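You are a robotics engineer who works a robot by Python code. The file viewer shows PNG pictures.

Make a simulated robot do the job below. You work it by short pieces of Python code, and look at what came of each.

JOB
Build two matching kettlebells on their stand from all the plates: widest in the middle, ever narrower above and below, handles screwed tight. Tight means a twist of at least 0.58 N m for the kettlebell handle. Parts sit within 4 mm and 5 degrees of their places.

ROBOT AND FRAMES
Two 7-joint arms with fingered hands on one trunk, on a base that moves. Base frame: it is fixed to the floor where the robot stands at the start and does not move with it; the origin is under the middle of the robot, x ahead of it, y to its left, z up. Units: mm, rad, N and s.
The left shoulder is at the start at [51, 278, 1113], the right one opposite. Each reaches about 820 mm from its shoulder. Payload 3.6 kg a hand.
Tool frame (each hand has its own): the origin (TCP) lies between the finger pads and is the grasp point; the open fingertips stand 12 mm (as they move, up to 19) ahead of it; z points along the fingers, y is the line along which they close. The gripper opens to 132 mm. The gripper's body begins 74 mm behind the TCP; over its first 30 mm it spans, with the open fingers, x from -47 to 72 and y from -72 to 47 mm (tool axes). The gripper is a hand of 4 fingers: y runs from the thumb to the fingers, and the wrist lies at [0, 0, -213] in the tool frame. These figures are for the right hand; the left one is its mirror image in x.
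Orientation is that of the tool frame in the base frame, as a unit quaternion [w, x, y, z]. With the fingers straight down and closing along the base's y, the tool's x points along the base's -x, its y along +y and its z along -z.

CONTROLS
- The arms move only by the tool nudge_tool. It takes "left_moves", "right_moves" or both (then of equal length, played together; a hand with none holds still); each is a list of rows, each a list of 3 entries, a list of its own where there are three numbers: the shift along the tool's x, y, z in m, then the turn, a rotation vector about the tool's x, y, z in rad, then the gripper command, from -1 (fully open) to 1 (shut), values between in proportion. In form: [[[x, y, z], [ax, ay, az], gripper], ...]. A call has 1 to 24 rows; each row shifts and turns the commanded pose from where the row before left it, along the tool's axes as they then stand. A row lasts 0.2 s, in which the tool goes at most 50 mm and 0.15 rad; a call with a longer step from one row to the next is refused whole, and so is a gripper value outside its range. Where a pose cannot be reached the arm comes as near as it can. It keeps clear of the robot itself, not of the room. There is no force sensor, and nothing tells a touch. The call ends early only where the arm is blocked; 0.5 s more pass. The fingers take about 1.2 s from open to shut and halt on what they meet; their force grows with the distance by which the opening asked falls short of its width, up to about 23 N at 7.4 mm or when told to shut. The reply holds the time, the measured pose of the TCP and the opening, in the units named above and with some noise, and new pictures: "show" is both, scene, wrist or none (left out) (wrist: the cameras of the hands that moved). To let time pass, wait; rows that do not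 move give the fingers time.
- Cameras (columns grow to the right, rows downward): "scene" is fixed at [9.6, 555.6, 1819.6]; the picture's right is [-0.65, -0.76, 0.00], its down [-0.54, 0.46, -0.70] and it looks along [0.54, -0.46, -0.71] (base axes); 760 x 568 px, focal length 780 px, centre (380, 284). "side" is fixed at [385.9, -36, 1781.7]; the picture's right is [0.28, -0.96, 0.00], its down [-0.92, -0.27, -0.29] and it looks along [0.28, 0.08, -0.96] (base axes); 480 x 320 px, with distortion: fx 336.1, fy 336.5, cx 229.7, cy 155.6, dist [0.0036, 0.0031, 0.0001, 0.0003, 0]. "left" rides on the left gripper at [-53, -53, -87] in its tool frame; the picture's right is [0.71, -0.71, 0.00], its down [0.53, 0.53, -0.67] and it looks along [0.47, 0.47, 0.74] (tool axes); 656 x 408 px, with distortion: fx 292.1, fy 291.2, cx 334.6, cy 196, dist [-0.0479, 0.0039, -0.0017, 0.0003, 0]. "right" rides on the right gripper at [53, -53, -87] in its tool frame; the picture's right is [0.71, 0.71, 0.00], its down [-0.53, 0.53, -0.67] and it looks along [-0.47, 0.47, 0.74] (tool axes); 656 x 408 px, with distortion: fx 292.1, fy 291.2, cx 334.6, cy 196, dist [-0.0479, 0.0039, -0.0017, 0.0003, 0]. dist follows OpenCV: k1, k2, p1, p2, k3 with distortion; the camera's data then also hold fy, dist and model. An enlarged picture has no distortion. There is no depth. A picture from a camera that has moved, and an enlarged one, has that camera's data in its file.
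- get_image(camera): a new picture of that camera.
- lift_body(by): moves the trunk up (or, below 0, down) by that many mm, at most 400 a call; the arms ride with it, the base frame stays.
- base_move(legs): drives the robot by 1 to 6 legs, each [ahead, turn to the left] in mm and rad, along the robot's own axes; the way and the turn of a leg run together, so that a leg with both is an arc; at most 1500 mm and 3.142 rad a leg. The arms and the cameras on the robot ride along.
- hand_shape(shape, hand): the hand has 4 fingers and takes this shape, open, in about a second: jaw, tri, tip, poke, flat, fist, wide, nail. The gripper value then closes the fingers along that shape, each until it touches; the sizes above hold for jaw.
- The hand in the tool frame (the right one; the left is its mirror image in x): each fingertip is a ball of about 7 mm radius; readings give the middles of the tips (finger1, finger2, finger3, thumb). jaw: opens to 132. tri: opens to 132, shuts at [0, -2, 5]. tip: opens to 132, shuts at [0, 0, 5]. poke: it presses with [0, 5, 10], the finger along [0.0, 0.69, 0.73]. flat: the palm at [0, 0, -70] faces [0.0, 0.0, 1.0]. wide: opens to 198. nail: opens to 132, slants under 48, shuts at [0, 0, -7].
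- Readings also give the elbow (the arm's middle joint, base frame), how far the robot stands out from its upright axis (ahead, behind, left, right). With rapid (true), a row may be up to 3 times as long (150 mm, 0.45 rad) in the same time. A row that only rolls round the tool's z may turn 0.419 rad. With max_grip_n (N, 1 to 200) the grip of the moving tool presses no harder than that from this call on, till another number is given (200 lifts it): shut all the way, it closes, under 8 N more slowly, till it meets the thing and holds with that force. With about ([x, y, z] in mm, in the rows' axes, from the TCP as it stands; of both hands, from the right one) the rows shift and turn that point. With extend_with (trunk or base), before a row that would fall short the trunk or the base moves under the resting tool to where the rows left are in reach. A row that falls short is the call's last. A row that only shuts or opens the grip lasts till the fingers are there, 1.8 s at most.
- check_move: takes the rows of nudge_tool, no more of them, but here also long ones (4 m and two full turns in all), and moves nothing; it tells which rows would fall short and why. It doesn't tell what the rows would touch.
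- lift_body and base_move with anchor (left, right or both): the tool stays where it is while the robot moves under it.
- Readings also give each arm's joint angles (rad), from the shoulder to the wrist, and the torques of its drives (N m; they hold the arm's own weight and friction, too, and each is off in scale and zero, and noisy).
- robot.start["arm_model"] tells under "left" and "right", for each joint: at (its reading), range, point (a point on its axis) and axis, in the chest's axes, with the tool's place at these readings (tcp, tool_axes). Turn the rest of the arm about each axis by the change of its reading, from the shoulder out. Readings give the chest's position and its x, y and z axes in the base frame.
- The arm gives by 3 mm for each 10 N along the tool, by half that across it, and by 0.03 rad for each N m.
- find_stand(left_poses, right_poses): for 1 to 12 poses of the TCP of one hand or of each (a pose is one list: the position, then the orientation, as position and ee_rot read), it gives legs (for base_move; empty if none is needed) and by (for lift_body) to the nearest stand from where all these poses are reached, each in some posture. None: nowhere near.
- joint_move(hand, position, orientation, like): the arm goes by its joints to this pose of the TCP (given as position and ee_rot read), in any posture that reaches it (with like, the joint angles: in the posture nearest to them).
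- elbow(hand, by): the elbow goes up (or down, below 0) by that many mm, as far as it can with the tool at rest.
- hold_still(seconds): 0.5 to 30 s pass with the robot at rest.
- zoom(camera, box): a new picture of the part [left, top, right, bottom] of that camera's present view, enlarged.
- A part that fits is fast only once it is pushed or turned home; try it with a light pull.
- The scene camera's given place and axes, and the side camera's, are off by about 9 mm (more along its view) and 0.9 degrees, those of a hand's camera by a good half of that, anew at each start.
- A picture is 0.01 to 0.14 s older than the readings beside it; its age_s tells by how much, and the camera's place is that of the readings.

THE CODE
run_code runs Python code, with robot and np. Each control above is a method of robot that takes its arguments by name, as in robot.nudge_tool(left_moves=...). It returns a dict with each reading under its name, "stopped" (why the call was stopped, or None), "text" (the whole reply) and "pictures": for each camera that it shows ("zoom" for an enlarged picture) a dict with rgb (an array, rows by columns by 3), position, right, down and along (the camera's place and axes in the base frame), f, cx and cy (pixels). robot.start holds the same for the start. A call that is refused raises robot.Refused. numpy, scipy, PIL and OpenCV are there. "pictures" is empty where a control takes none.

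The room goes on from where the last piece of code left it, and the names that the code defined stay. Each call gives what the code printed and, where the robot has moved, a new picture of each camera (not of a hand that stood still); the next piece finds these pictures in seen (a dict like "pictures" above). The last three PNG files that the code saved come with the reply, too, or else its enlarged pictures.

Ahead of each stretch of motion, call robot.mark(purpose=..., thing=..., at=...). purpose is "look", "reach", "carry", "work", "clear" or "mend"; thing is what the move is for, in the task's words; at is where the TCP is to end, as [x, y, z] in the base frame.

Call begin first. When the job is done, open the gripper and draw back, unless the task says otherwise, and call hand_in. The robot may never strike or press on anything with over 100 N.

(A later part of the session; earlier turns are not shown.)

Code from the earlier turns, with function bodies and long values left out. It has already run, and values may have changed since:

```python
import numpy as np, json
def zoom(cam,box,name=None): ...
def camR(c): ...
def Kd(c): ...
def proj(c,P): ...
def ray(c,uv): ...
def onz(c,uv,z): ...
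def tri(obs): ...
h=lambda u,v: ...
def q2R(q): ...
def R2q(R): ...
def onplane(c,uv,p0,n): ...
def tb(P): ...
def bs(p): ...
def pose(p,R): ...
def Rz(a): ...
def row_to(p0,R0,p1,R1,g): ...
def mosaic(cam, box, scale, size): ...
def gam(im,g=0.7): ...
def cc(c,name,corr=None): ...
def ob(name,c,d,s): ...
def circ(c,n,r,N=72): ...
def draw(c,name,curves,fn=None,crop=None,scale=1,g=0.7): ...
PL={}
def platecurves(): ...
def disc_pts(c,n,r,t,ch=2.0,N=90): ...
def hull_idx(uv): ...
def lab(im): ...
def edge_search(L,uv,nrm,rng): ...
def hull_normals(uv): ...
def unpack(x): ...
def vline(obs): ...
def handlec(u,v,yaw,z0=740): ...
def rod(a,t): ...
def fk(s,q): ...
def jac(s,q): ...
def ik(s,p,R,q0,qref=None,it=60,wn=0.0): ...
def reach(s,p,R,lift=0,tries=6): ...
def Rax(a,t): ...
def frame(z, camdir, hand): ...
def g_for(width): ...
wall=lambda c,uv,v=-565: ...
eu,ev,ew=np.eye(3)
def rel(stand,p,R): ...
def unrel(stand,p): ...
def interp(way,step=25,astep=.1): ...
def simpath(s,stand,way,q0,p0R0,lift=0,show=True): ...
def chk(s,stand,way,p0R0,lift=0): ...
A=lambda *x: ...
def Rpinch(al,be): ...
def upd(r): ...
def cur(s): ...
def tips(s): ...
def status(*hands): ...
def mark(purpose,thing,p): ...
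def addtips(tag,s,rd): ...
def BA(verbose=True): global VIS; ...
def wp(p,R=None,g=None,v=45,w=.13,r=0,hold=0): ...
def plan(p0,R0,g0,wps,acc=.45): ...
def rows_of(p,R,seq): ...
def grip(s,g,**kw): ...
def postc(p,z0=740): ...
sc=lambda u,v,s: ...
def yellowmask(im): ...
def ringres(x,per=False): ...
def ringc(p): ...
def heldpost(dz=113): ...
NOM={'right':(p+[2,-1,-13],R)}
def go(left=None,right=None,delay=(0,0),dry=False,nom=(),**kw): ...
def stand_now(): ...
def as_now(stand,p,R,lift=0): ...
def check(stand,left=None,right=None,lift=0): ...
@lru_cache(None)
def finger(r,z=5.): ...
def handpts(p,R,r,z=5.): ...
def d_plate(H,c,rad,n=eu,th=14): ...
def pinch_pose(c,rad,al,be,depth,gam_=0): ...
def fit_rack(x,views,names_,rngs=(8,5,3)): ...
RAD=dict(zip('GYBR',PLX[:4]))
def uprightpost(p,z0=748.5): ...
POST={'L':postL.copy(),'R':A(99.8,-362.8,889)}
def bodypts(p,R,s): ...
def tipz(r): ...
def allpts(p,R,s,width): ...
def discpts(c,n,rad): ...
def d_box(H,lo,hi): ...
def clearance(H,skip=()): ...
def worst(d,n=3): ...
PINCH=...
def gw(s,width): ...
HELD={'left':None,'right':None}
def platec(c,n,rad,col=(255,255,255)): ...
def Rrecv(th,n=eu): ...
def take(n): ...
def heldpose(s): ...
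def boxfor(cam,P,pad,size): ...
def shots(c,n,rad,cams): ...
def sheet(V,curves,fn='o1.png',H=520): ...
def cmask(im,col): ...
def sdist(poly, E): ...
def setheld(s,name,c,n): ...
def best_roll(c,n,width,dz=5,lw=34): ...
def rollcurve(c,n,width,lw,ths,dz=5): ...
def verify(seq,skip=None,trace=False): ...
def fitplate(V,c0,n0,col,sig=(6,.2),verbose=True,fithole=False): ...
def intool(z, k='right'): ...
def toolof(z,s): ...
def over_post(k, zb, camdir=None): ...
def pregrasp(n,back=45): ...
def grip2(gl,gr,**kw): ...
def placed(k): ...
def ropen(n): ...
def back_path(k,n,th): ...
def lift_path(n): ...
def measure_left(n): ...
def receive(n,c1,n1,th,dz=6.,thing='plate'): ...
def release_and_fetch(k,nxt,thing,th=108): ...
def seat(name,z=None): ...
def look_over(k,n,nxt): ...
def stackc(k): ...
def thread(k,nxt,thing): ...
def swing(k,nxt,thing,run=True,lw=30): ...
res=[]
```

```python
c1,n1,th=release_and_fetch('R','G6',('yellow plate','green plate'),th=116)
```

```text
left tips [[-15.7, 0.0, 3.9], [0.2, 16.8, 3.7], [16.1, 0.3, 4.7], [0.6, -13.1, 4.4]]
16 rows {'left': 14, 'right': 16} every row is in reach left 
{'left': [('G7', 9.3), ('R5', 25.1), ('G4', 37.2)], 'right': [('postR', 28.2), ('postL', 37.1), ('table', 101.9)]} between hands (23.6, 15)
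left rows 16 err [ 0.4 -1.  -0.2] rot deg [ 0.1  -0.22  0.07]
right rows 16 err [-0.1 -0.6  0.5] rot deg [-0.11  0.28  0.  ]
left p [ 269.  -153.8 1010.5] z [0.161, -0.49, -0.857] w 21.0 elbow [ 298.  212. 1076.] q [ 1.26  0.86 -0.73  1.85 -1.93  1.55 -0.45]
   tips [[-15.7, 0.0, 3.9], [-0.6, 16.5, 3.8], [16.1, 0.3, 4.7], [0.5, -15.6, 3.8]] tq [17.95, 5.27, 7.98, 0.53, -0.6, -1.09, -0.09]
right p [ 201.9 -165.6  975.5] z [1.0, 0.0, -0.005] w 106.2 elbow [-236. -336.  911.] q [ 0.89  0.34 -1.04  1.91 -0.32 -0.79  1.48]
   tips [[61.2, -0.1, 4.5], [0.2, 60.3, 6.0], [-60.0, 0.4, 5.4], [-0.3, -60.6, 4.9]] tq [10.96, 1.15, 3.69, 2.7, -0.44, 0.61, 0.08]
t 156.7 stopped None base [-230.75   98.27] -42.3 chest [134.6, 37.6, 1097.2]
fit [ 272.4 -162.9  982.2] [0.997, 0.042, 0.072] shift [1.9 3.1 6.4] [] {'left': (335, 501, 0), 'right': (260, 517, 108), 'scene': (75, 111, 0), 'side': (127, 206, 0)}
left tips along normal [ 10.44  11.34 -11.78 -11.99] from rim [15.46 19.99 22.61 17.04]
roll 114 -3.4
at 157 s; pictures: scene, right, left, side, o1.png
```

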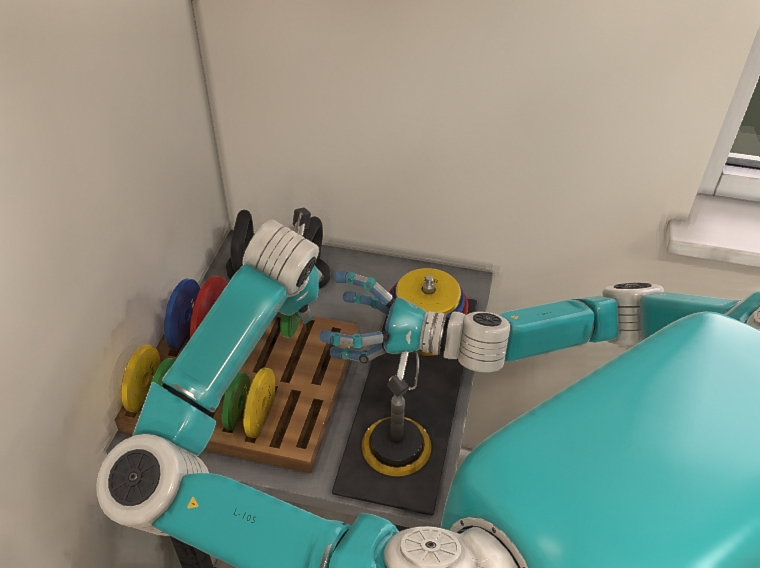

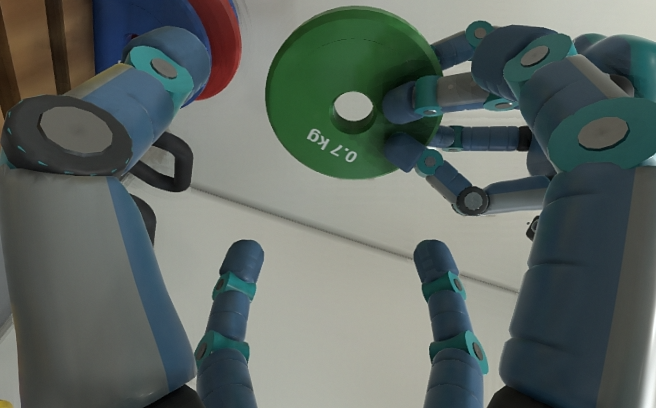

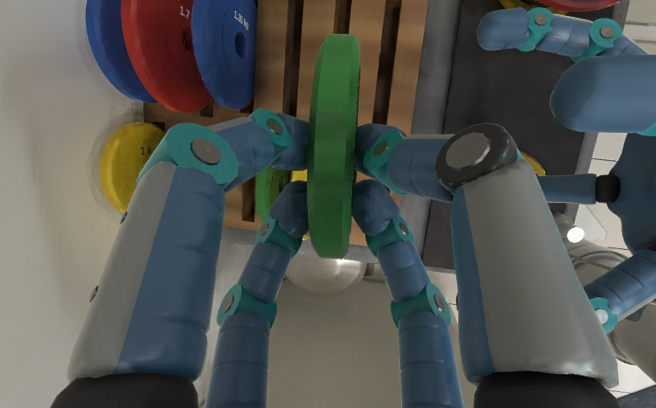

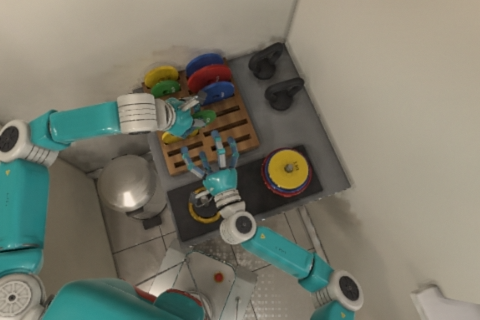

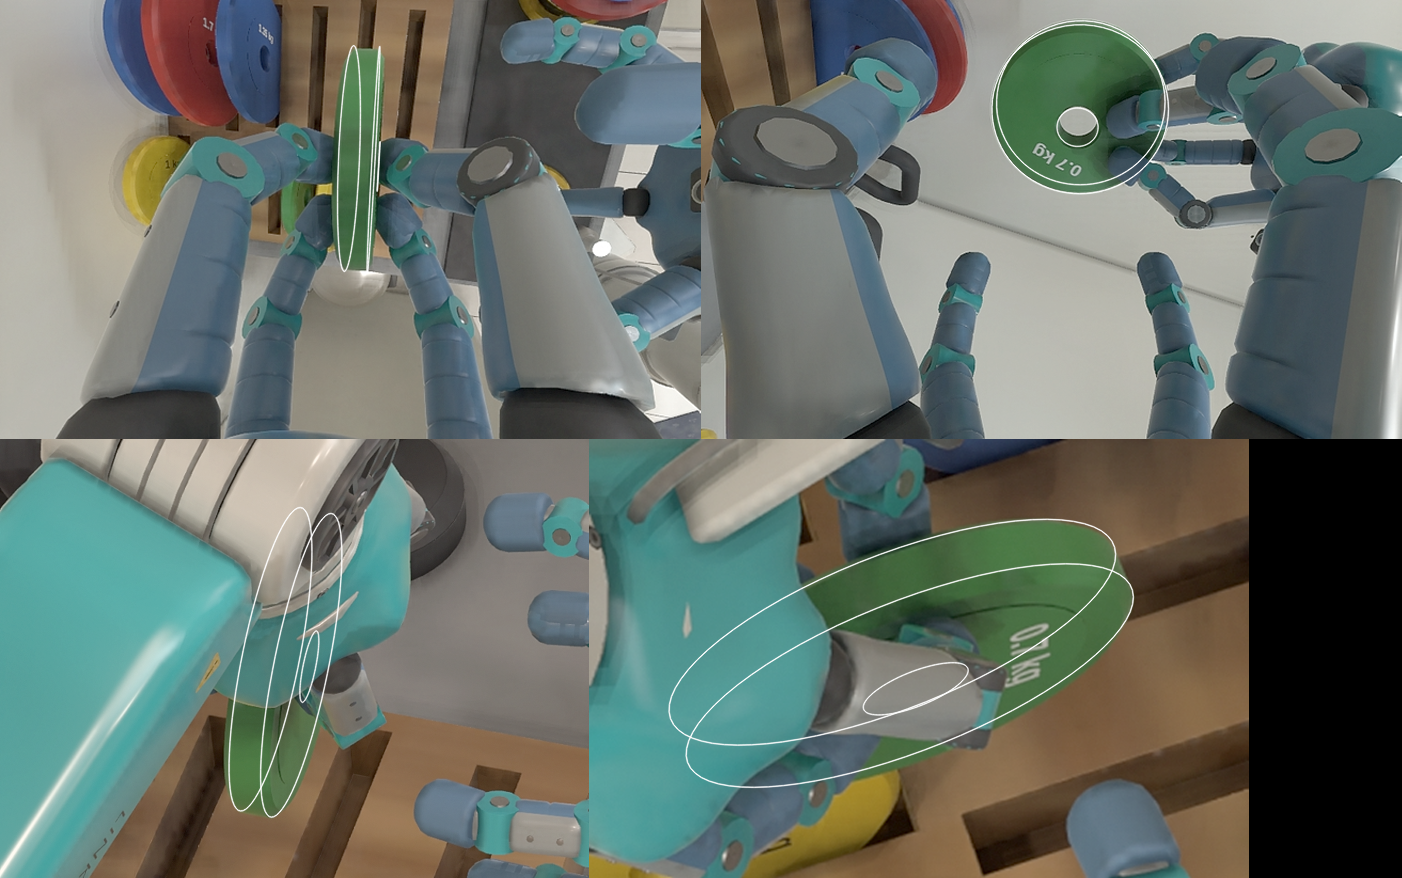

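```python
ths=list(range(106,122,1))
for lw in (18,21,26,30):
    for wd in (2*RAD['G']-6,106):
        print(lw,round(wd),rollcurve(c1,n1,wd,lw,ths,dz=6))
```

```text
18 88 [-6.7, -5.7, -4.7, -3.7, -2.7, -1.7, -0.7, 0.3, 0.1, -0.8, -1.7, -2.5, -3.4, -4.3, -5.3, -6.3]
18 106 [-6.1, -5.0, -3.9, -2.9, -1.8, -0.8, 0.3, 1.3, 2.1, 1.1, 0.2, -0.7, -1.7, -2.6, -3.6, -4.7]
21 88 [-7.5, -6.5, -5.5, -4.5, -3.5, -2.5, -1.5, -0.6, -0.8, -1.7, -2.6, -3.5, -4.4, -5.2, -6.1, -7.0]
21 106 [-6.8, -5.7, -4.6, -3.6, -2.6, -1.6, -0.6, 0.4, 1.2, 0.3, -0.7, -1.6, -2.6, -3.5, -4.4, -5.5]
26 88 [-8.5, -7.6, -6.7, -5.7, -4.8, -3.8, -2.9, -2.0, -2.2, -3.1, -4.0, -4.9, -5.8, -6.7, -7.5, -8.3]
26 106 [-7.8, -6.9, -5.9, -4.9, -3.8, -2.8, -1.8, -0.8, -0.3, -1.2, -2.2, -3.2, -4.1, -5.1, -6.0, -6.9]
30 88 [-9.5, -8.6, -7.6, -6.7, -5.7, -4.8, -3.8, -2.9, -3.4, -4.2, -5.1, -6.1, -7.0, -7.8, -8.7, -9.5]
30 106 [-8.8, -7.9, -6.9, -5.9, -4.9, -3.9, -2.8, -1.8, -1.5, -2.4, -3.3, -4.3, -5.3, -6.3, -7.3, -8.2]
at 157 s; pictures: none, as the robot has not moved
```

```python
def handpts4(p,R,rs):
    out=[]
    for d,r in zip(([1,0],[0,1],[-1,0],[0,-1]),rs):
        F=finger(round(float(r),1),round(tipz(r),1));J=np.array([[a*d[0],a*d[1],b] for a,b in F])
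        for k,(r0,r1) in enumerate(((9,9),(9,8),(8,7))):
            for t in np.linspace(0,1,12): out.append(np.r_[p+R@(J[k]*(1-t)+J[k+1]*t),r0+(r1-r0)*t])
    return np.array(out)
def gap(a,b):
    D=np.linalg.norm(a[:,None,:3]-b[None,:,:3],axis=2)-a[:,None,3]-b[None,:,3];i,j=np.unravel_index(D.argmin(),D.shape);return round(float(D.min()),1),i,j
def offgrip(c,n,rad,th,dz,sh,lw,openw=None):
    pl,Rl=cur('left');ax=Rl[:,2]-n*(Rl[:,2]@n);ax/=np.linalg.norm(ax)
    R=Rrecv(th,n);p=c-n*dz+ax*sh;o=R.T@(c-p);rs=[]
    for d in([1,0],[0,1],[-1,0],[0,-1]):
        d=np.array(d);b=o[:2]@d;rs.append(b+np.sqrt(b*b+(rad+3)**2-o[:2]@o[:2]))
    if openw: rs=[openw/2+7]*4
    return gap(handpts4(p,R,rs),allpts(pl,Rl,'left',lw))
for dz in (5,7):
  for sh in (0,2,4):
    for lw,ow in ((18,106),(18,None),(27,None)):
        print(dz,sh,lw,ow,[offgrip(c1,n1,RAD['G'],t,dz,sh,lw,ow)[0] for t in range(110,118)],offgrip(c1,n1,RAD['G'],113,dz,sh,lw,ow)[1:])
print(finger(16.,4.5),finger(50.,5.5))
```

```text
5 0 18 106 [-1.9, -0.8, 0.2, 1.2, 2.0, 1.0, 0.1, -0.9] (np.int64(18), np.int64(10))
5 0 18 None [-2.8, -1.8, -0.8, 0.1, -0.2, -1.1, -2.0, -2.8] (np.int64(19), np.int64(11))
5 0 27 None [-5.2, -4.3, -3.3, -2.3, -2.8, -3.7, -4.6, -5.5] (np.int64(18), np.int64(11))
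5 2 18 106 [-1.2, -0.2, 0.9, 1.9, 2.8, 1.8, 0.9, -0.1] (np.int64(18), np.int64(10))
5 2 18 None [-1.9, -0.9, 0.0, 1.0, 0.9, 0.0, -0.9, -1.8] (np.int64(19), np.int64(11))
5 2 27 None [-4.4, -3.4, -2.4, -1.4, -2.0, -2.8, -3.6, -4.4] (np.int64(18), np.int64(11))
5 4 18 106 [-0.4, 0.7, 1.7, 2.8, 3.6, 2.6, 1.7, 0.7] (np.int64(18), np.int64(10))
5 4 18 None [-1.0, -0.1, 0.9, 1.9, 1.9, 1.1, 0.2, -0.7] (np.int64(19), np.int64(11))
5 4 27 None [-3.4, -2.5, -1.5, -0.6, -0.9, -1.8, -2.7, -3.6] (np.int64(18), np.int64(12))
7 0 18 106 [-1.7, -0.7, 0.4, 1.4, 2.2, 1.2, 0.3, -0.7] (np.int64(19), np.int64(10))
7 0 18 None [-2.7, -1.7, -0.8, 0.1, -0.1, -1.0, -1.9, -2.8] (np.int64(19), np.int64(11))
7 0 27 None [-5.2, -4.2, -3.3, -2.3, -2.8, -3.6, -4.5, -5.4] (np.int64(18), np.int64(11))
7 2 18 106 [-1.0, -0.0, 1.0, 2.0, 3.0, 2.0, 1.0, 0.0] (np.int64(19), np.int64(10))
7 2 18 None [-1.8, -0.9, 0.1, 1.0, 1.0, 0.1, -0.8, -1.7] (np.int64(19), np.int64(11))
7 2 27 None [-4.3, -3.3, -2.3, -1.4, -1.9, -2.8, -3.6, -4.4] (np.int64(18), np.int64(11))
7 4 18 106 [-0.3, 0.8, 1.8, 2.9, 3.8, 2.8, 1.9, 0.9] (np.int64(19), np.int64(10))
7 4 18 None [-1.0, 0.0, 1.0, 2.0, 2.0, 1.1, 0.3, -0.6] (np.int64(19), np.int64(11))
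7 4 27 None [-3.3, -2.4, -1.4, -0.5, -0.9, -1.8, -2.6, -3.5] (np.int64(19), np.int64(12))
[[ 35.   -73.5 ]
 [ 41.95 -34.11]
 [ 29.76  -8.46]
 [ 16.     4.5 ]] [[ 35.   -73.5 ]
 [ 57.5  -40.43]
 [ 57.06 -12.03]
 [ 50.     5.5 ]]
at 157 s; pictures: none, as the robot has not moved
```

```python
def receive(n,c1,n1,th,dz=6.,thing='plate',sh=0.):
    z=robot.get_image(camera='right')['pictures']['right'];pt,Rt=toolof(z,'right');p,R=cur('right')
    NOM['right']=(.7*pt+.3*p,R)
    Rl=cur('left')[1];ax=Rl[:,2]-n1*(Rl[:,2]@n1);ax/=np.linalg.norm(ax)
    Rr=Rrecv(th,n1);pr=c1-n1*dz+ax*sh
    wr=[wp(pr-n1*38,Rr,r=10,v=30),wp(pr,v=16,hold=1)]
    seq=go(right=wr,nom=['right'],dry=True);ok=verify(seq);assert ok>.5
    mark('reach',thing,pr)
    go(right=wr,nom=['right'])
    z=zoom('right',[0,0,656,408]);p,R=toolof(z,'right');c2,n2=fitplate({'right':z},p+R@A(0,0,dz)-ax*sh,R[:,2],n[0],verbose=False)
    d=R.T@(c2-p);print('before closing: plate in hand',d.round(1),np.degrees((R.T@n2)[:2]).round(1),'meant',(R.T@(c1-pr)).round(1))
    if np.hypot(d[0],d[1])>5 or abs(d[2]-dz)>3.5: print('not closing');return False
    grip('right',1);status();HELD['right']=(n,d,R.T@n2);z,cs=seat(n)
    sheet({'right':z,'left':zoom('left',[0,0,656,408])},cs,H=440);return True
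r_=receive('G6',c1,n1,113.5,dz=6,thing='green plate',sh=2.5)
```

```text
6 rows {'right': 6} every row is in reach right 
{'right': [('postL', 37.7), ('Y3', 76.6), ('G4', 114.8)]} between hands (4.0, 4)
right rows 6 err [ 0.2 -0.4 -1.1] rot deg [-0.02  0.03  0.18]
before closing: plate in hand [1.9 1.3 6.3] [ 0.4 -0.7] meant [1.9 1.6 6. ]
left p [ 269.2 -153.7 1010.1] z [0.161, -0.49, -0.857] w 20.9 elbow [ 298.  212. 1076.] q [ 1.26  0.86 -0.73  1.85 -1.93  1.55 -0.45]
   tips [[-15.7, 0.0, 3.9], [-0.6, 16.5, 3.8], [16.1, 0.3, 4.7], [0.5, -15.6, 3.8]] tq [18.49, 5.1, 8.0, 0.67, -0.74, -1.11, -0.09]
right p [ 267.  -164.7  978.7] z [0.996, 0.045, 0.071] w 88.6 elbow [-196. -303.  910.] q [ 0.94  0.19 -0.96  1.59 -0.43 -0.54  1.58]
   tips [[53.2, 0.0, 4.9], [-0.2, 50.2, 5.1], [-47.1, 0.7, 4.5], [0.3, -49.9, 5.4]] tq [12.27, 1.34, 3.19, 2.55, -0.32, 0.47, 0.08]
t 159.9 stopped None base [-230.75   98.27] -42.3 chest [134.6, 37.7, 1097.3]
in hand [1.8 1.  6.3] tilt deg [ 0.1 -0.7] tips middle [3.1 0.2] tips z [4.9 5.1 4.5 5.4] tips r 50.1
at 160 s; pictures: scene, right, side, o1.png
```

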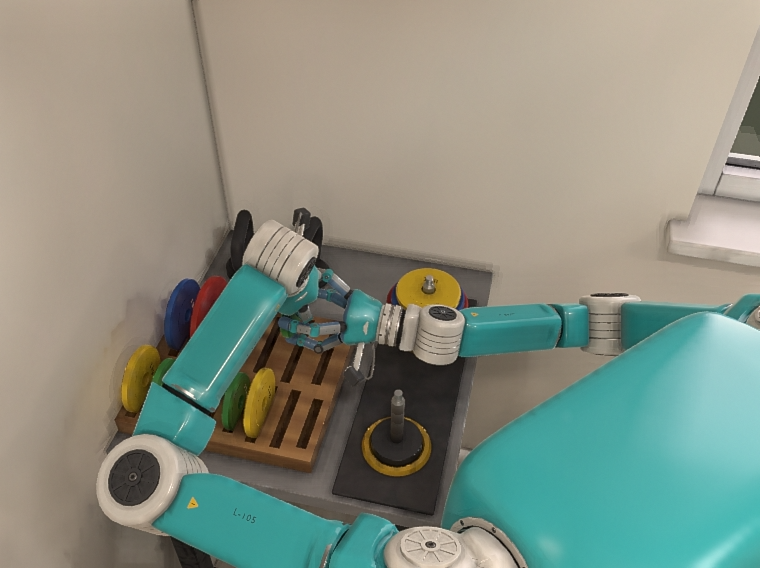

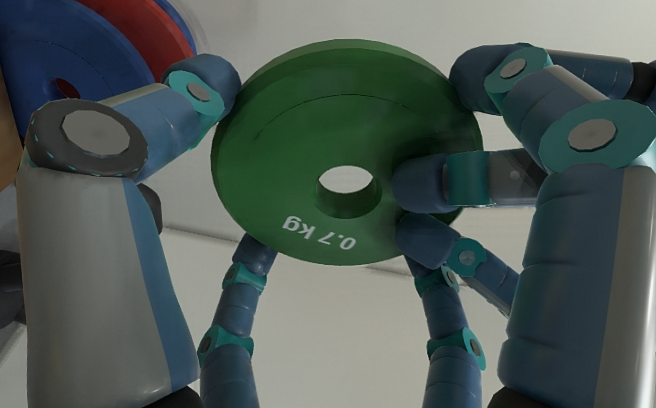

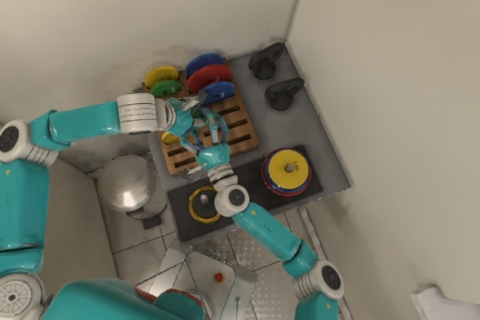

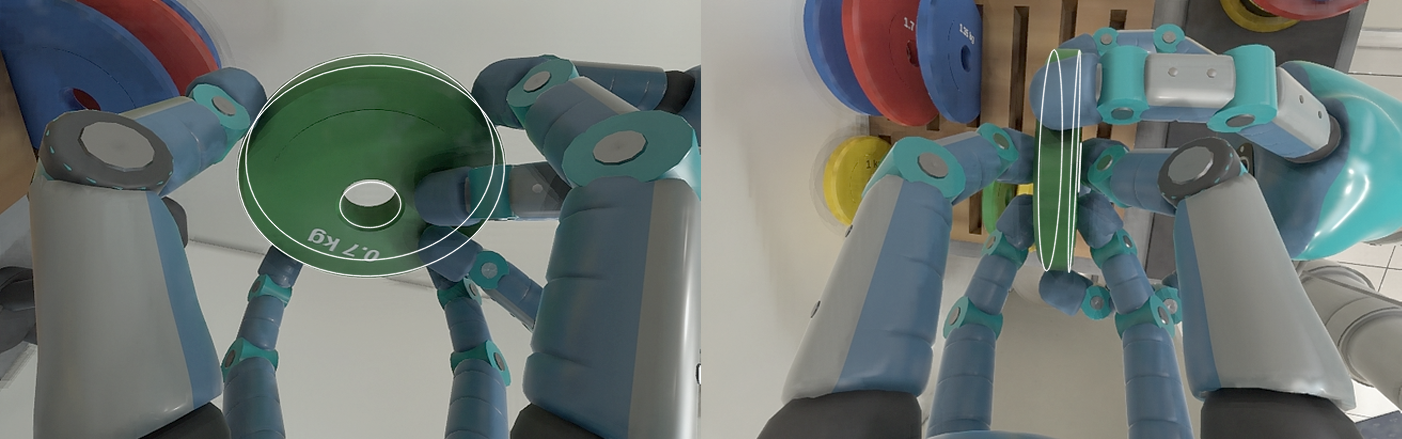

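```python
swing('R','G7','green plate',lw=28)
```

```text
22 rows {'left': 22, 'right': 22} every row is in reach left 
{'left': [('Y8', 18.4), ('G7', 19.3), ('farwall', 42.5)], 'right': [('postR', 15.6), ('stackR', 41.5), ('postL', 52.6)]} between hands [-1.2, -1.2, -0.4, 0.1, 9.5, 25.6, 41.6, 47.8, 51.7, 60.0, 70.9, 79.8, 99.0, 125.8, 161.2, 200.0, 239.8, 281.3, 322.0, 354.2, 370.0, 372.4]
at the next pinch [('Y8', 2.6), ('G7', 2.9), ('rack', 23.9)]
left rows 22 err [-0.4  0.5  0.2] rot deg [-0.24 -0.16  0.03]
right rows 22 err [ 0.2  0.9 -1.7] rot deg [ 0.09 -0.13 -0.09]
left p [480.5 -71.1 859.2] z [0.228, -0.491, -0.841] w 35.1 elbow [ 290.  290. 1014.] q [ 0.93  0.97 -0.67  1.35 -1.93  1.12 -1.13]
   tips [[-24.4, -0.4, 5.4], [-0.3, 23.4, 5.3], [23.8, 1.1, 5.2], [0.0, -23.5, 5.5]] tq [14.69, 7.41, 5.32, 1.62, 0.1, -0.4, -0.08]
right p [  98.9 -362.8  908.6] z [0.014, -0.005, -1.0] w 84.8 elbow [-194. -392. 1129.] q [ 1.58  0.61 -1.31  1.24  1.62 -1.54  0.65]
   tips [[52.1, 0.3, 4.3], [-0.2, 50.2, 5.1], [-47.1, 0.7, 4.5], [-0.7, -49.3, 4.9]] tq [18.48, 6.64, 6.57, -1.24, -0.16, 0.28, 0.06]
t 165.9 stopped None base [-230.75   98.27] -42.3 chest [133.2, 38.5, 1095.8]
in hand [1.6 0.7 6.4] tilt deg [-0.1 -0.6] tips middle [2.5 0.5] tips z [4.3 5.1 4.5 4.9] tips r 49.7
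plate [ 100.19 -361.71  902.25] [ 0. -0. -1.]
at 166 s; pictures: scene, right, left, side, o1.png
```

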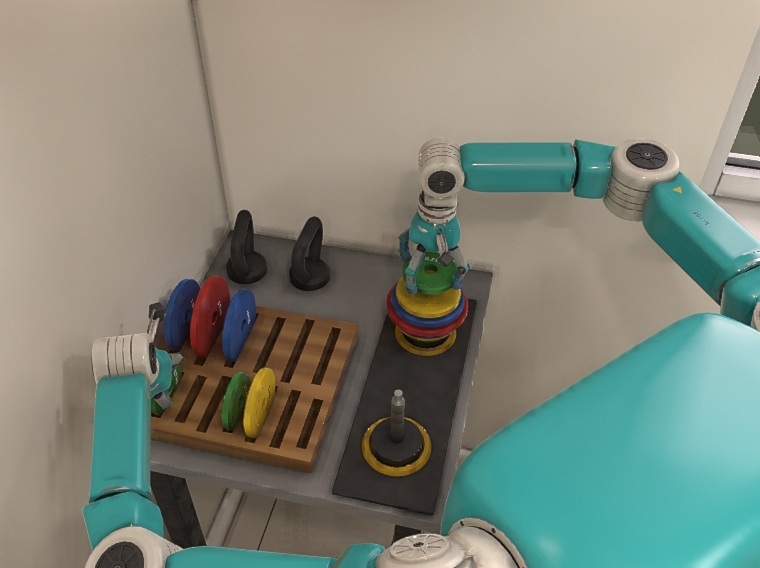

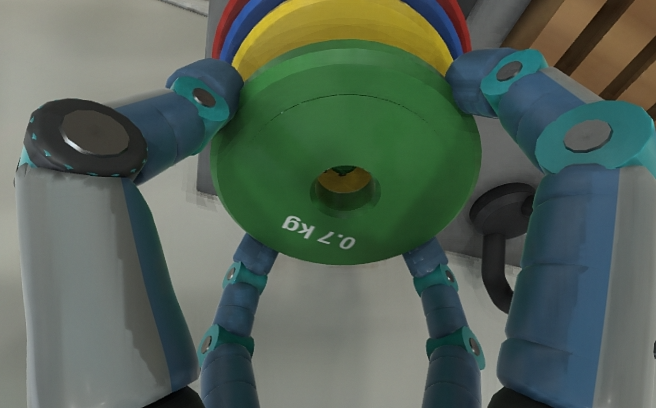

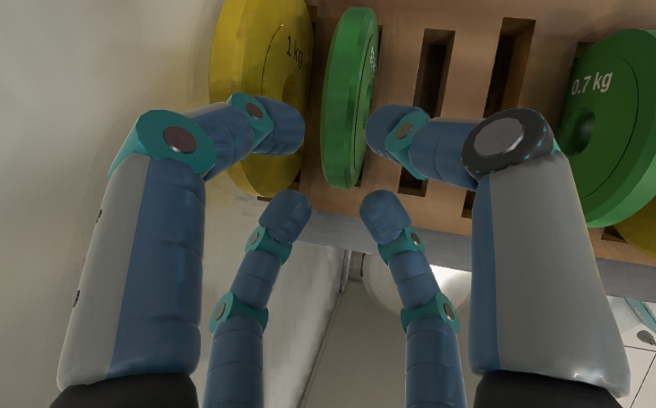

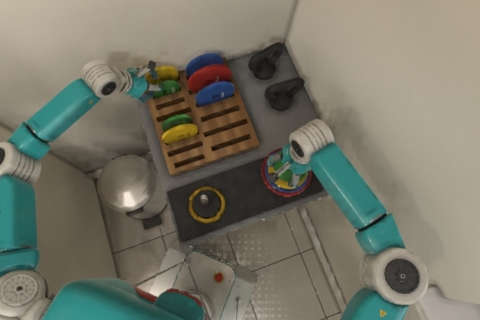

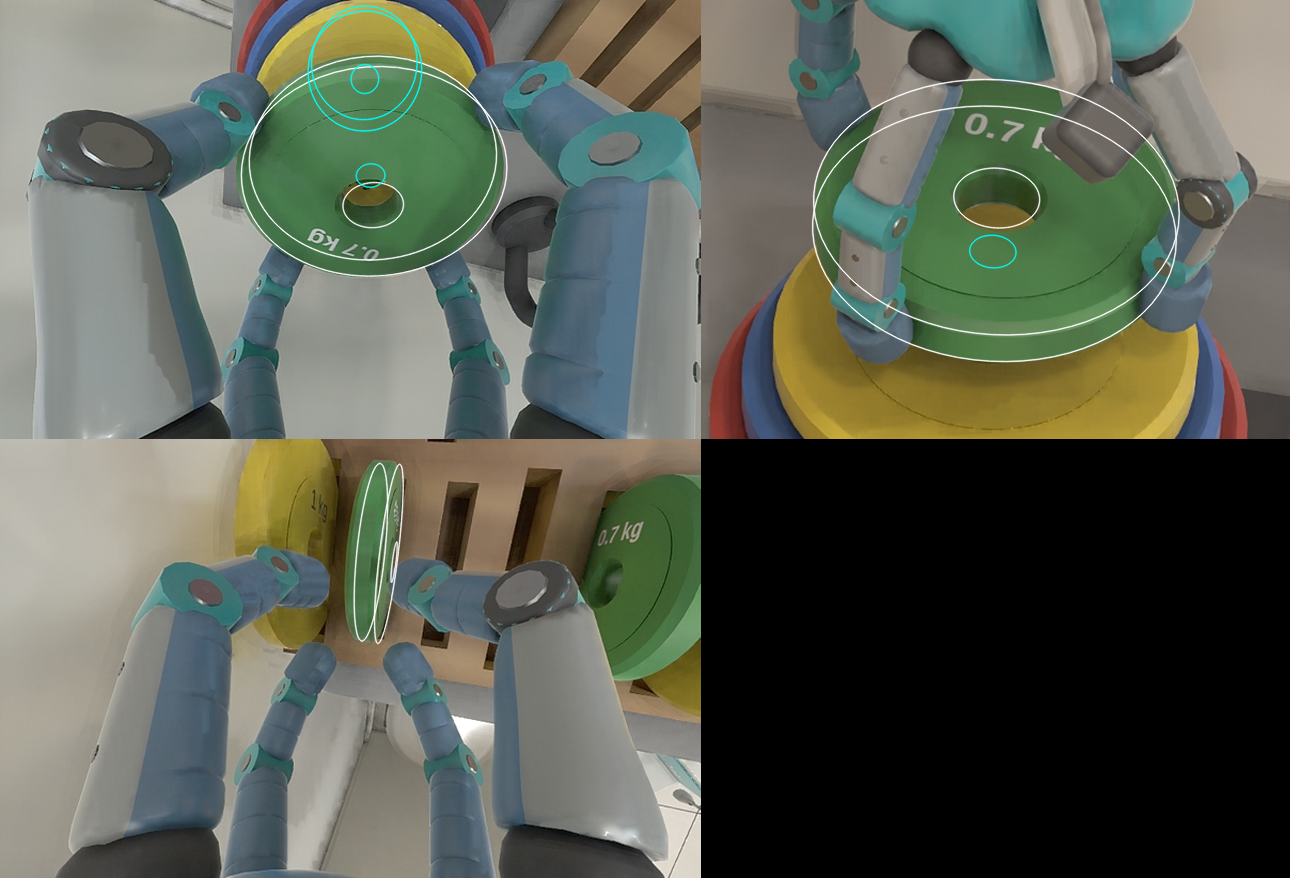

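```python
def recheck(n):
    z=zoom('left',[0,0,656,408]);c,nn=fitplate({'left':z},PL[n],eu,n[0],verbose=False);pt=toolof(z,'left')[0];p=cur('left')[0]
    d=c-PL[n]+(p-pt)/2;print(n,'offset',d.round(1),'normal',nn.round(3),'cam-read',(pt-p).round(1));return d
d=recheck('G7')
```

```text
G7 offset [ 2.8 -0.7  0.2] normal [ 1.   -0.01  0.03] cam-read [ 1.1 -0.4  0.4]
at 166 s; pictures: 660_zoom.png
```

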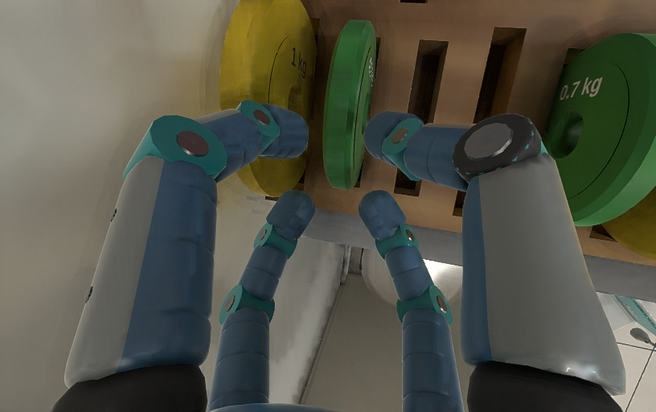

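```python
d8=recheck('Y8');d4=recheck('G4')
PL['G7']=PL['G7']+[2.2,-.4,0];PL['Y8']=PL['Y8']+[np.clip(d8[0],0,2.2),0,0];PINCH['G7']=(30,13,19,20)
ok_=thread('R','G7','green plate')
```

```text
Y8 offset [ 2.4 -1.1  0.7] normal [ 1.   -0.01 -0.01] cam-read [ 1.1 -0.4  0.4]
G4 offset [-2.5 -0.1  0.2] normal [ 0.99  0.04 -0.16] cam-read [ 1.1 -0.4  0.4]
shift [ 0.84 -0.84  0.  ] TCP to 871.2528418288914 left to slide -0.5
5 rows {'left': 4, 'right': 5} every row is in reach left 
{'left': [('G7', 1.9), ('Y8', 2.6), ('rack', 24.8)], 'right': [('table', 109.3), ('rack', 115.7), ('rightwall', 137.5)]} between hands (363.9, 4)
left rows 5 err [-0.3  0.6 -0.7] rot deg [ 0.25  0.04 -0.07]
right rows 5 err [-0.4 -0.8  1.3] rot deg [ 0.19  0.05 -0.01]
left p [486.4 -93.6 820.4] z [0.224, -0.484, -0.846] w 35.1 elbow [ 284.  257. 1000.] q [ 0.95  0.86 -0.72  1.19 -1.96  1.06 -1.19]
   tips [[-24.4, -0.4, 5.4], [-0.3, 23.4, 5.3], [23.8, 1.1, 5.2], [0.0, -23.5, 5.5]] tq [15.82, 6.4, 4.74, 1.78, 0.09, -0.42, -0.07]
right p [  99.3 -364.5  872.5] z [0.01, 0.001, -1.0] w 84.7 elbow [-192. -392. 1113.] q [ 1.54  0.58 -1.35  1.22  1.6  -1.47  0.63]
   tips [[52.1, 0.3, 4.3], [-0.2, 50.2, 5.1], [-47.1, 0.7, 4.5], [-0.7, -49.3, 4.9]] tq [14.91, 5.0, 4.11, -1.16, 0.06, -0.01, 0.05]
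t 168.2 stopped None base [-230.75   98.27] -42.3 chest [132.7, 38.7, 1096.2]
threaded True
at 168 s; pictures: scene, right, left, side, o2.png
```

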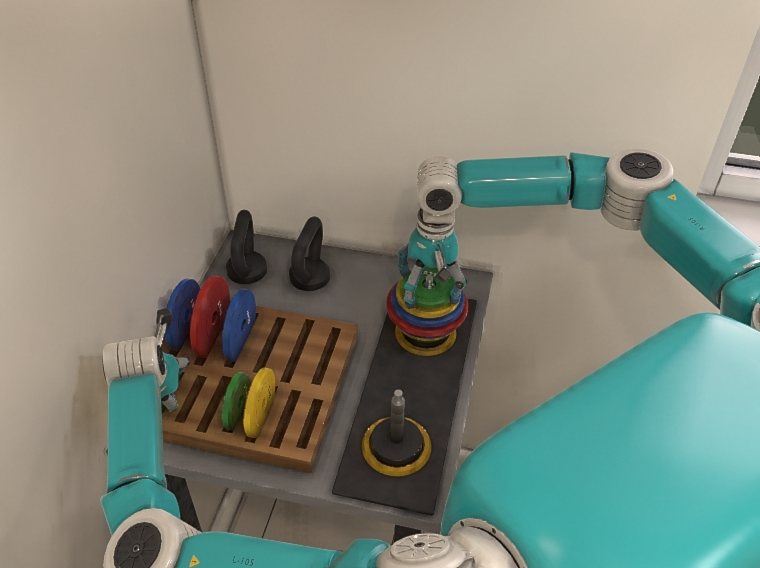

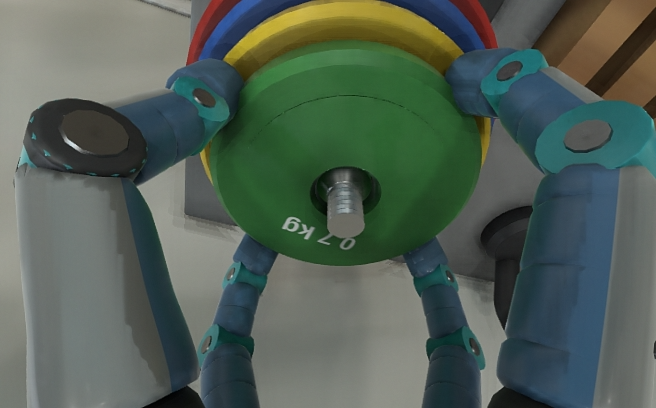

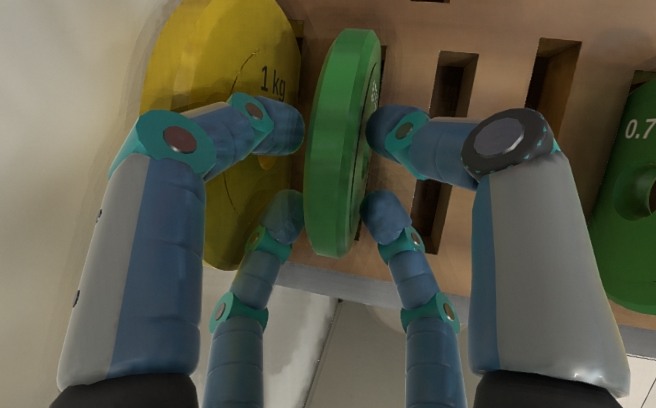

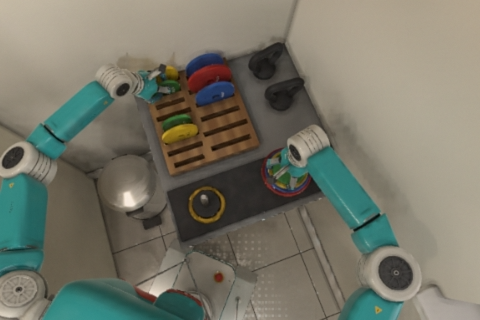

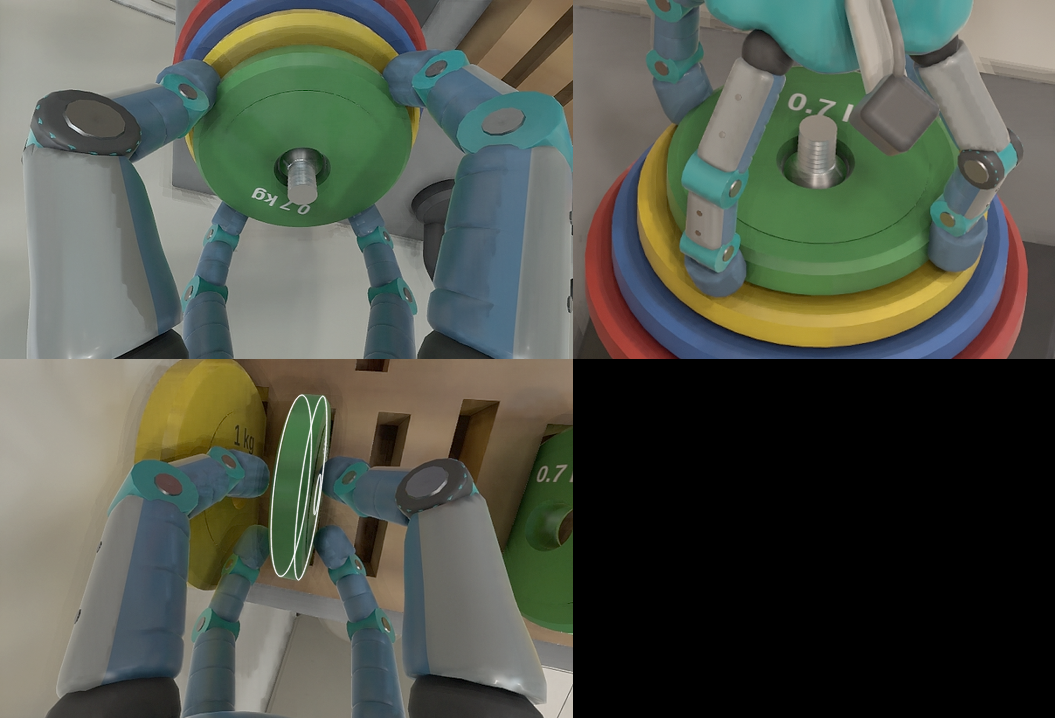

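```python
c1,n1,th=release_and_fetch('R','G7',('green plate','green plate'),th=115)
for lw,ow in ((18,106),(18,None),(27,None)):
    print(lw,ow,{t:offgrip(c1,n1,RAD['G'],t,7,2.5,lw,ow)[0] for t in range(th-3,th+4)})
```

```text
left tips [[-16.7, -0.6, 4.0], [0.6, 15.9, 4.8], [17.6, 0.4, 5.2], [-0.2, -14.8, 3.0]]
16 rows {'left': 15, 'right': 16} every row is in reach left 
{'left': [('Y8', 9.4), ('R5', 29.6), ('B6', 36.2)], 'right': [('postR', 27.6), ('postL', 38.3), ('table', 114.2)]} between hands (20.3, 15)
left rows 16 err [ 0.5  1.5 -3. ] rot deg [-0.58 -0.42  0.27]
right rows 16 err [-0.8 -1.1 -1. ] rot deg [-0.08 -0.27 -0.16]
left p [ 267.8 -151.7 1007.9] z [0.223, -0.487, -0.844] w 22.4 elbow [ 296.  208. 1079.] q [ 1.26  0.85 -0.74  1.89 -2.    1.58 -0.4 ]
   tips [[-16.7, -0.6, 4.0], [0.6, 15.9, 4.8], [16.0, -0.4, 4.8], [-0.2, -14.8, 3.0]] tq [18.16, 5.27, 8.1, 0.43, -0.69, -1.02, -0.12]
right p [ 201.2 -166.1  974. ] z [1.0, -0.003, 0.005] w 107.2 elbow [-228. -353.  941.] q [ 0.99  0.4  -1.15  1.91 -0.38 -0.83  1.68]
   tips [[61.0, 0.1, 5.2], [0.7, 60.5, 5.4], [-61.2, -0.2, 5.6], [0.1, -60.2, 5.0]] tq [11.76, 2.2, 4.52, 2.32, -0.61, 0.45, 0.14]
t 174.0 stopped None base [-230.75   98.27] -42.3 chest [133.2, 38.1, 1096.1]
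fit [ 272.3 -161.   980.4] [0.99, 0.077, 0.117] shift [1.5 2.8 7.3] [] {'left': (330, 507, 0), 'right': (228, 526, 109), 'scene': (13, 98, 0), 'side': (107, 131, 0)}
left tips along normal [ 11.05  10.73 -11.61 -10.65] from rim [15.43 21.25 23.2  17.12]
roll 114 -3.1
18 106 {111: -1.0, 112: 0.0, 113: 1.1, 114: 2.1, 115: 2.9, 116: 1.9, 117: 1.0}
18 None {111: -1.8, 112: -0.8, 113: 0.1, 114: 1.1, 115: 1.0, 116: 0.2, 117: -0.7}
27 None {111: -4.3, 112: -3.3, 113: -2.3, 114: -1.3, 115: -1.7, 116: -2.5, 117: -3.3}
at 174 s; pictures: scene, right, left, side, o1.png
```

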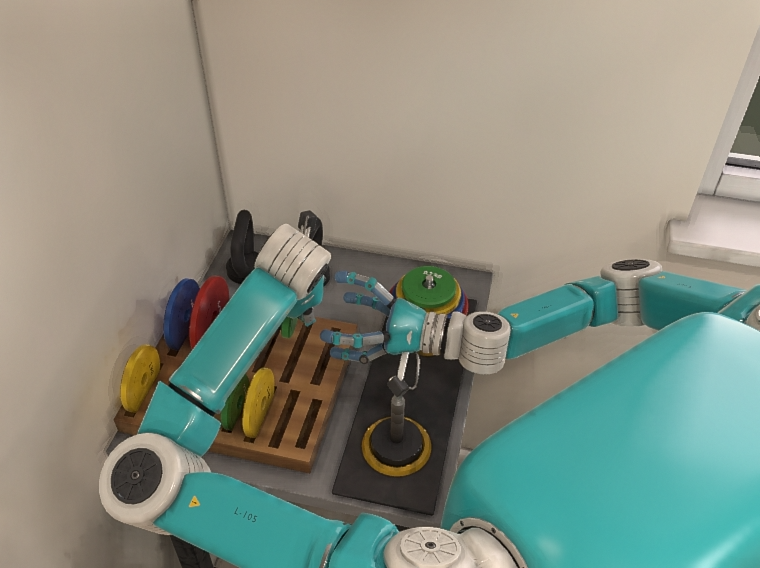

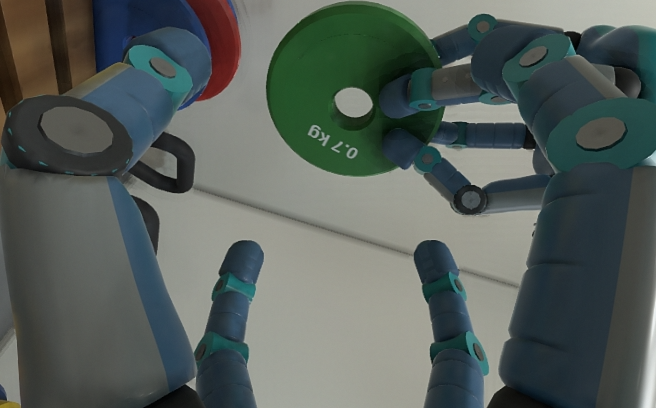

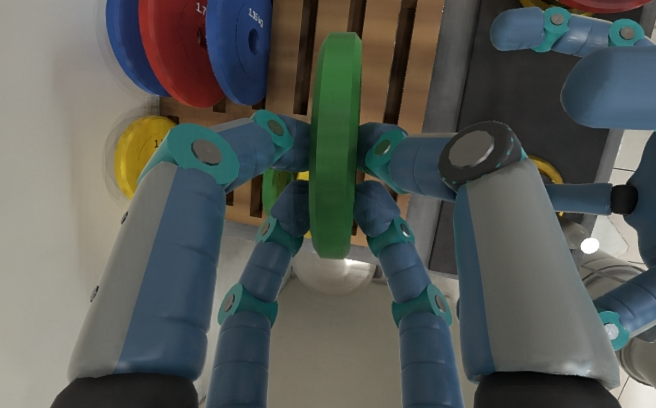

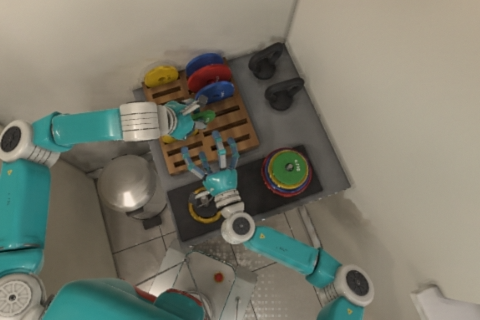

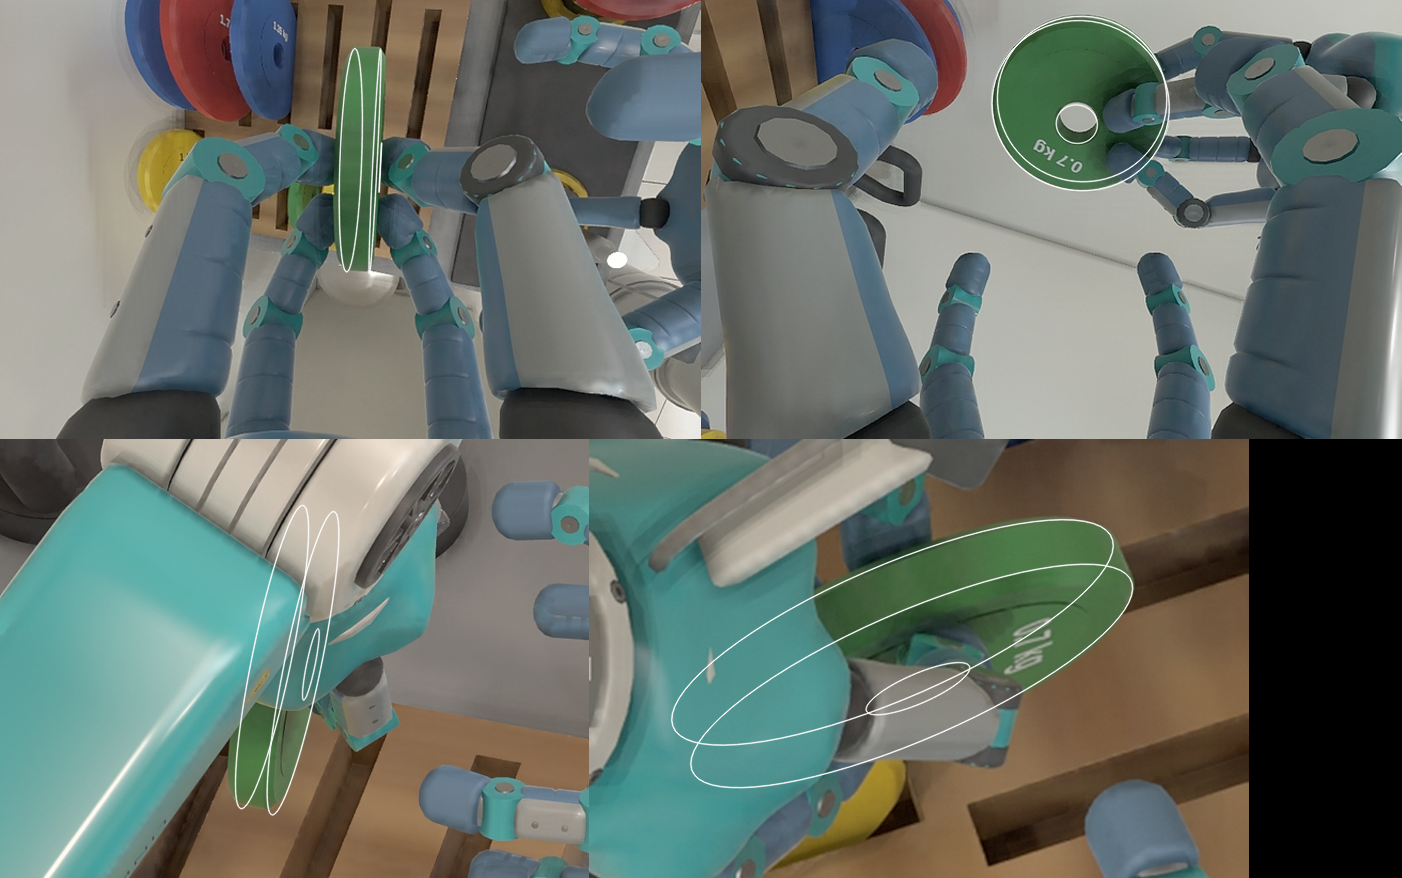

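```python
r_=receive('G7',c1,n1,114.3,dz=7,thing='green plate',sh=2.5)
```

```text
7 rows {'right': 7} every row is in reach right 
{'right': [('postL', 33.1), ('Y3', 74.2), ('G4', 112.6)]} between hands (3.8, 5)
right rows 7 err [-0.1  0.5 -0.3] rot deg [-0.05  0.04  0.29]
before closing: plate in hand [1.1 3.  8.8] [0.3 0.6] meant [1.9 1.6 7. ]
left p [ 268.6 -151.7 1009.7] z [0.223, -0.487, -0.844] w 22.4 elbow [ 296.  208. 1079.] q [ 1.26  0.85 -0.74  1.89 -2.    1.58 -0.41]
   tips [[-16.7, -0.6, 4.0], [0.6, 15.9, 4.8], [16.0, -0.4, 4.8], [-0.2, -14.8, 3.0]] tq [17.87, 5.09, 7.92, 0.8, -0.84, -1.01, -0.09]
right p [ 265.6 -162.7  977.4] z [0.99, 0.083, 0.116] w 88.5 elbow [-200. -320.  929.] q [ 0.99  0.25 -1.06  1.57 -0.59 -0.51  1.83]
   tips [[53.0, 0.0, 5.8], [0.2, 52.8, 4.9], [-46.7, -0.1, 5.4], [-0.6, -48.8, 5.1]] tq [12.49, 1.12, 4.03, 2.74, -0.37, 0.34, 0.08]
t 177.6 stopped None base [-230.75   98.27] -42.3 chest [133.2, 38.2, 1096.4]
in hand [1.4 2.9 9. ] tilt deg [-0.3  0.3] tips middle [3.1 2. ] tips z [5.8 4.9 5.4 5.1] tips r 50.3
at 178 s; pictures: scene, right, side, o1.png
```

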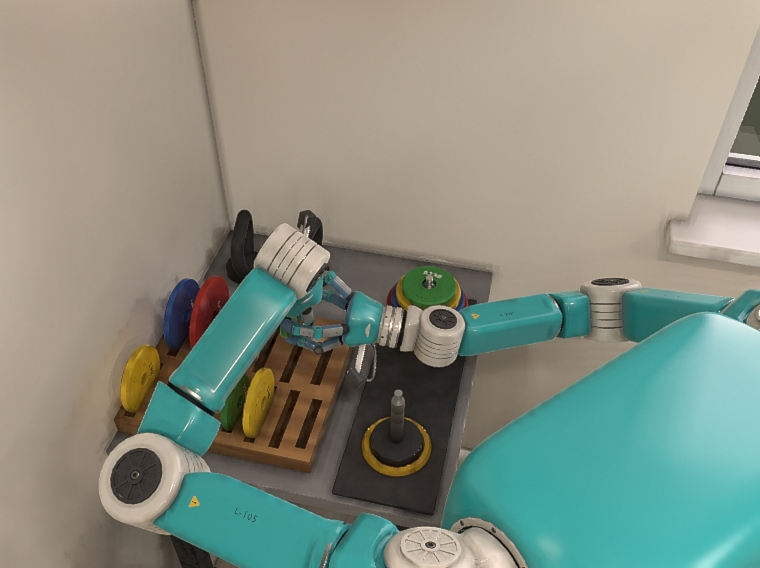

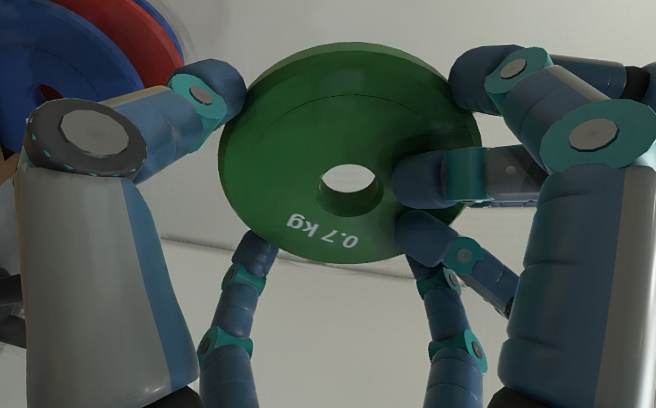

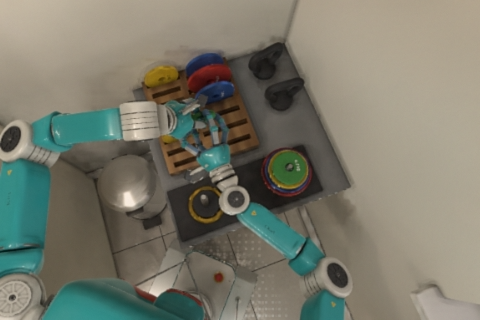

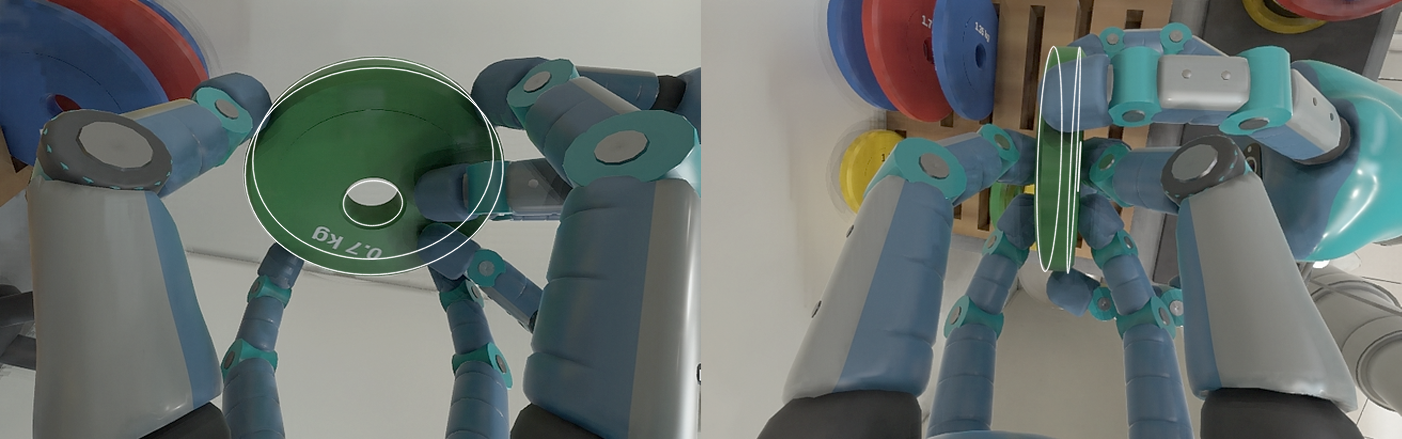

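```python
swing('L','Y3','green plate',run=False,lw=28)
V=shots(POST['L']-[0,0,50],ew,80,['scene','side']);sheet(V,[(x,(0,255,255)) for x in uprightpost(POST['L'])],H=500)
```

```text
23 rows {'left': 23, 'right': 23} every row is in reach left 
{'left': [('Y3', 15.3), ('G4', 32.6), ('rack', 80.0)], 'right': [('postL', 15.6), ('Y3', 83.7), ('stackR', 116.5)]} between hands [-1.8, -1.8, -0.9, 0.1, 8.9, 26.7, 42.4, 46.1, 45.4, 45.4, 45.5, 46.8, 49.8, 52.3, 55.4, 58.4, 65.5, 78.8, 95.9, 115.2, 129.5, 132.5, 131.2]
at the next pinch [('G4', 2.1), ('Y3', 3.3), ('rack', 41.0)]
not run
at 178 s; pictures: scene, side, o1.png
```

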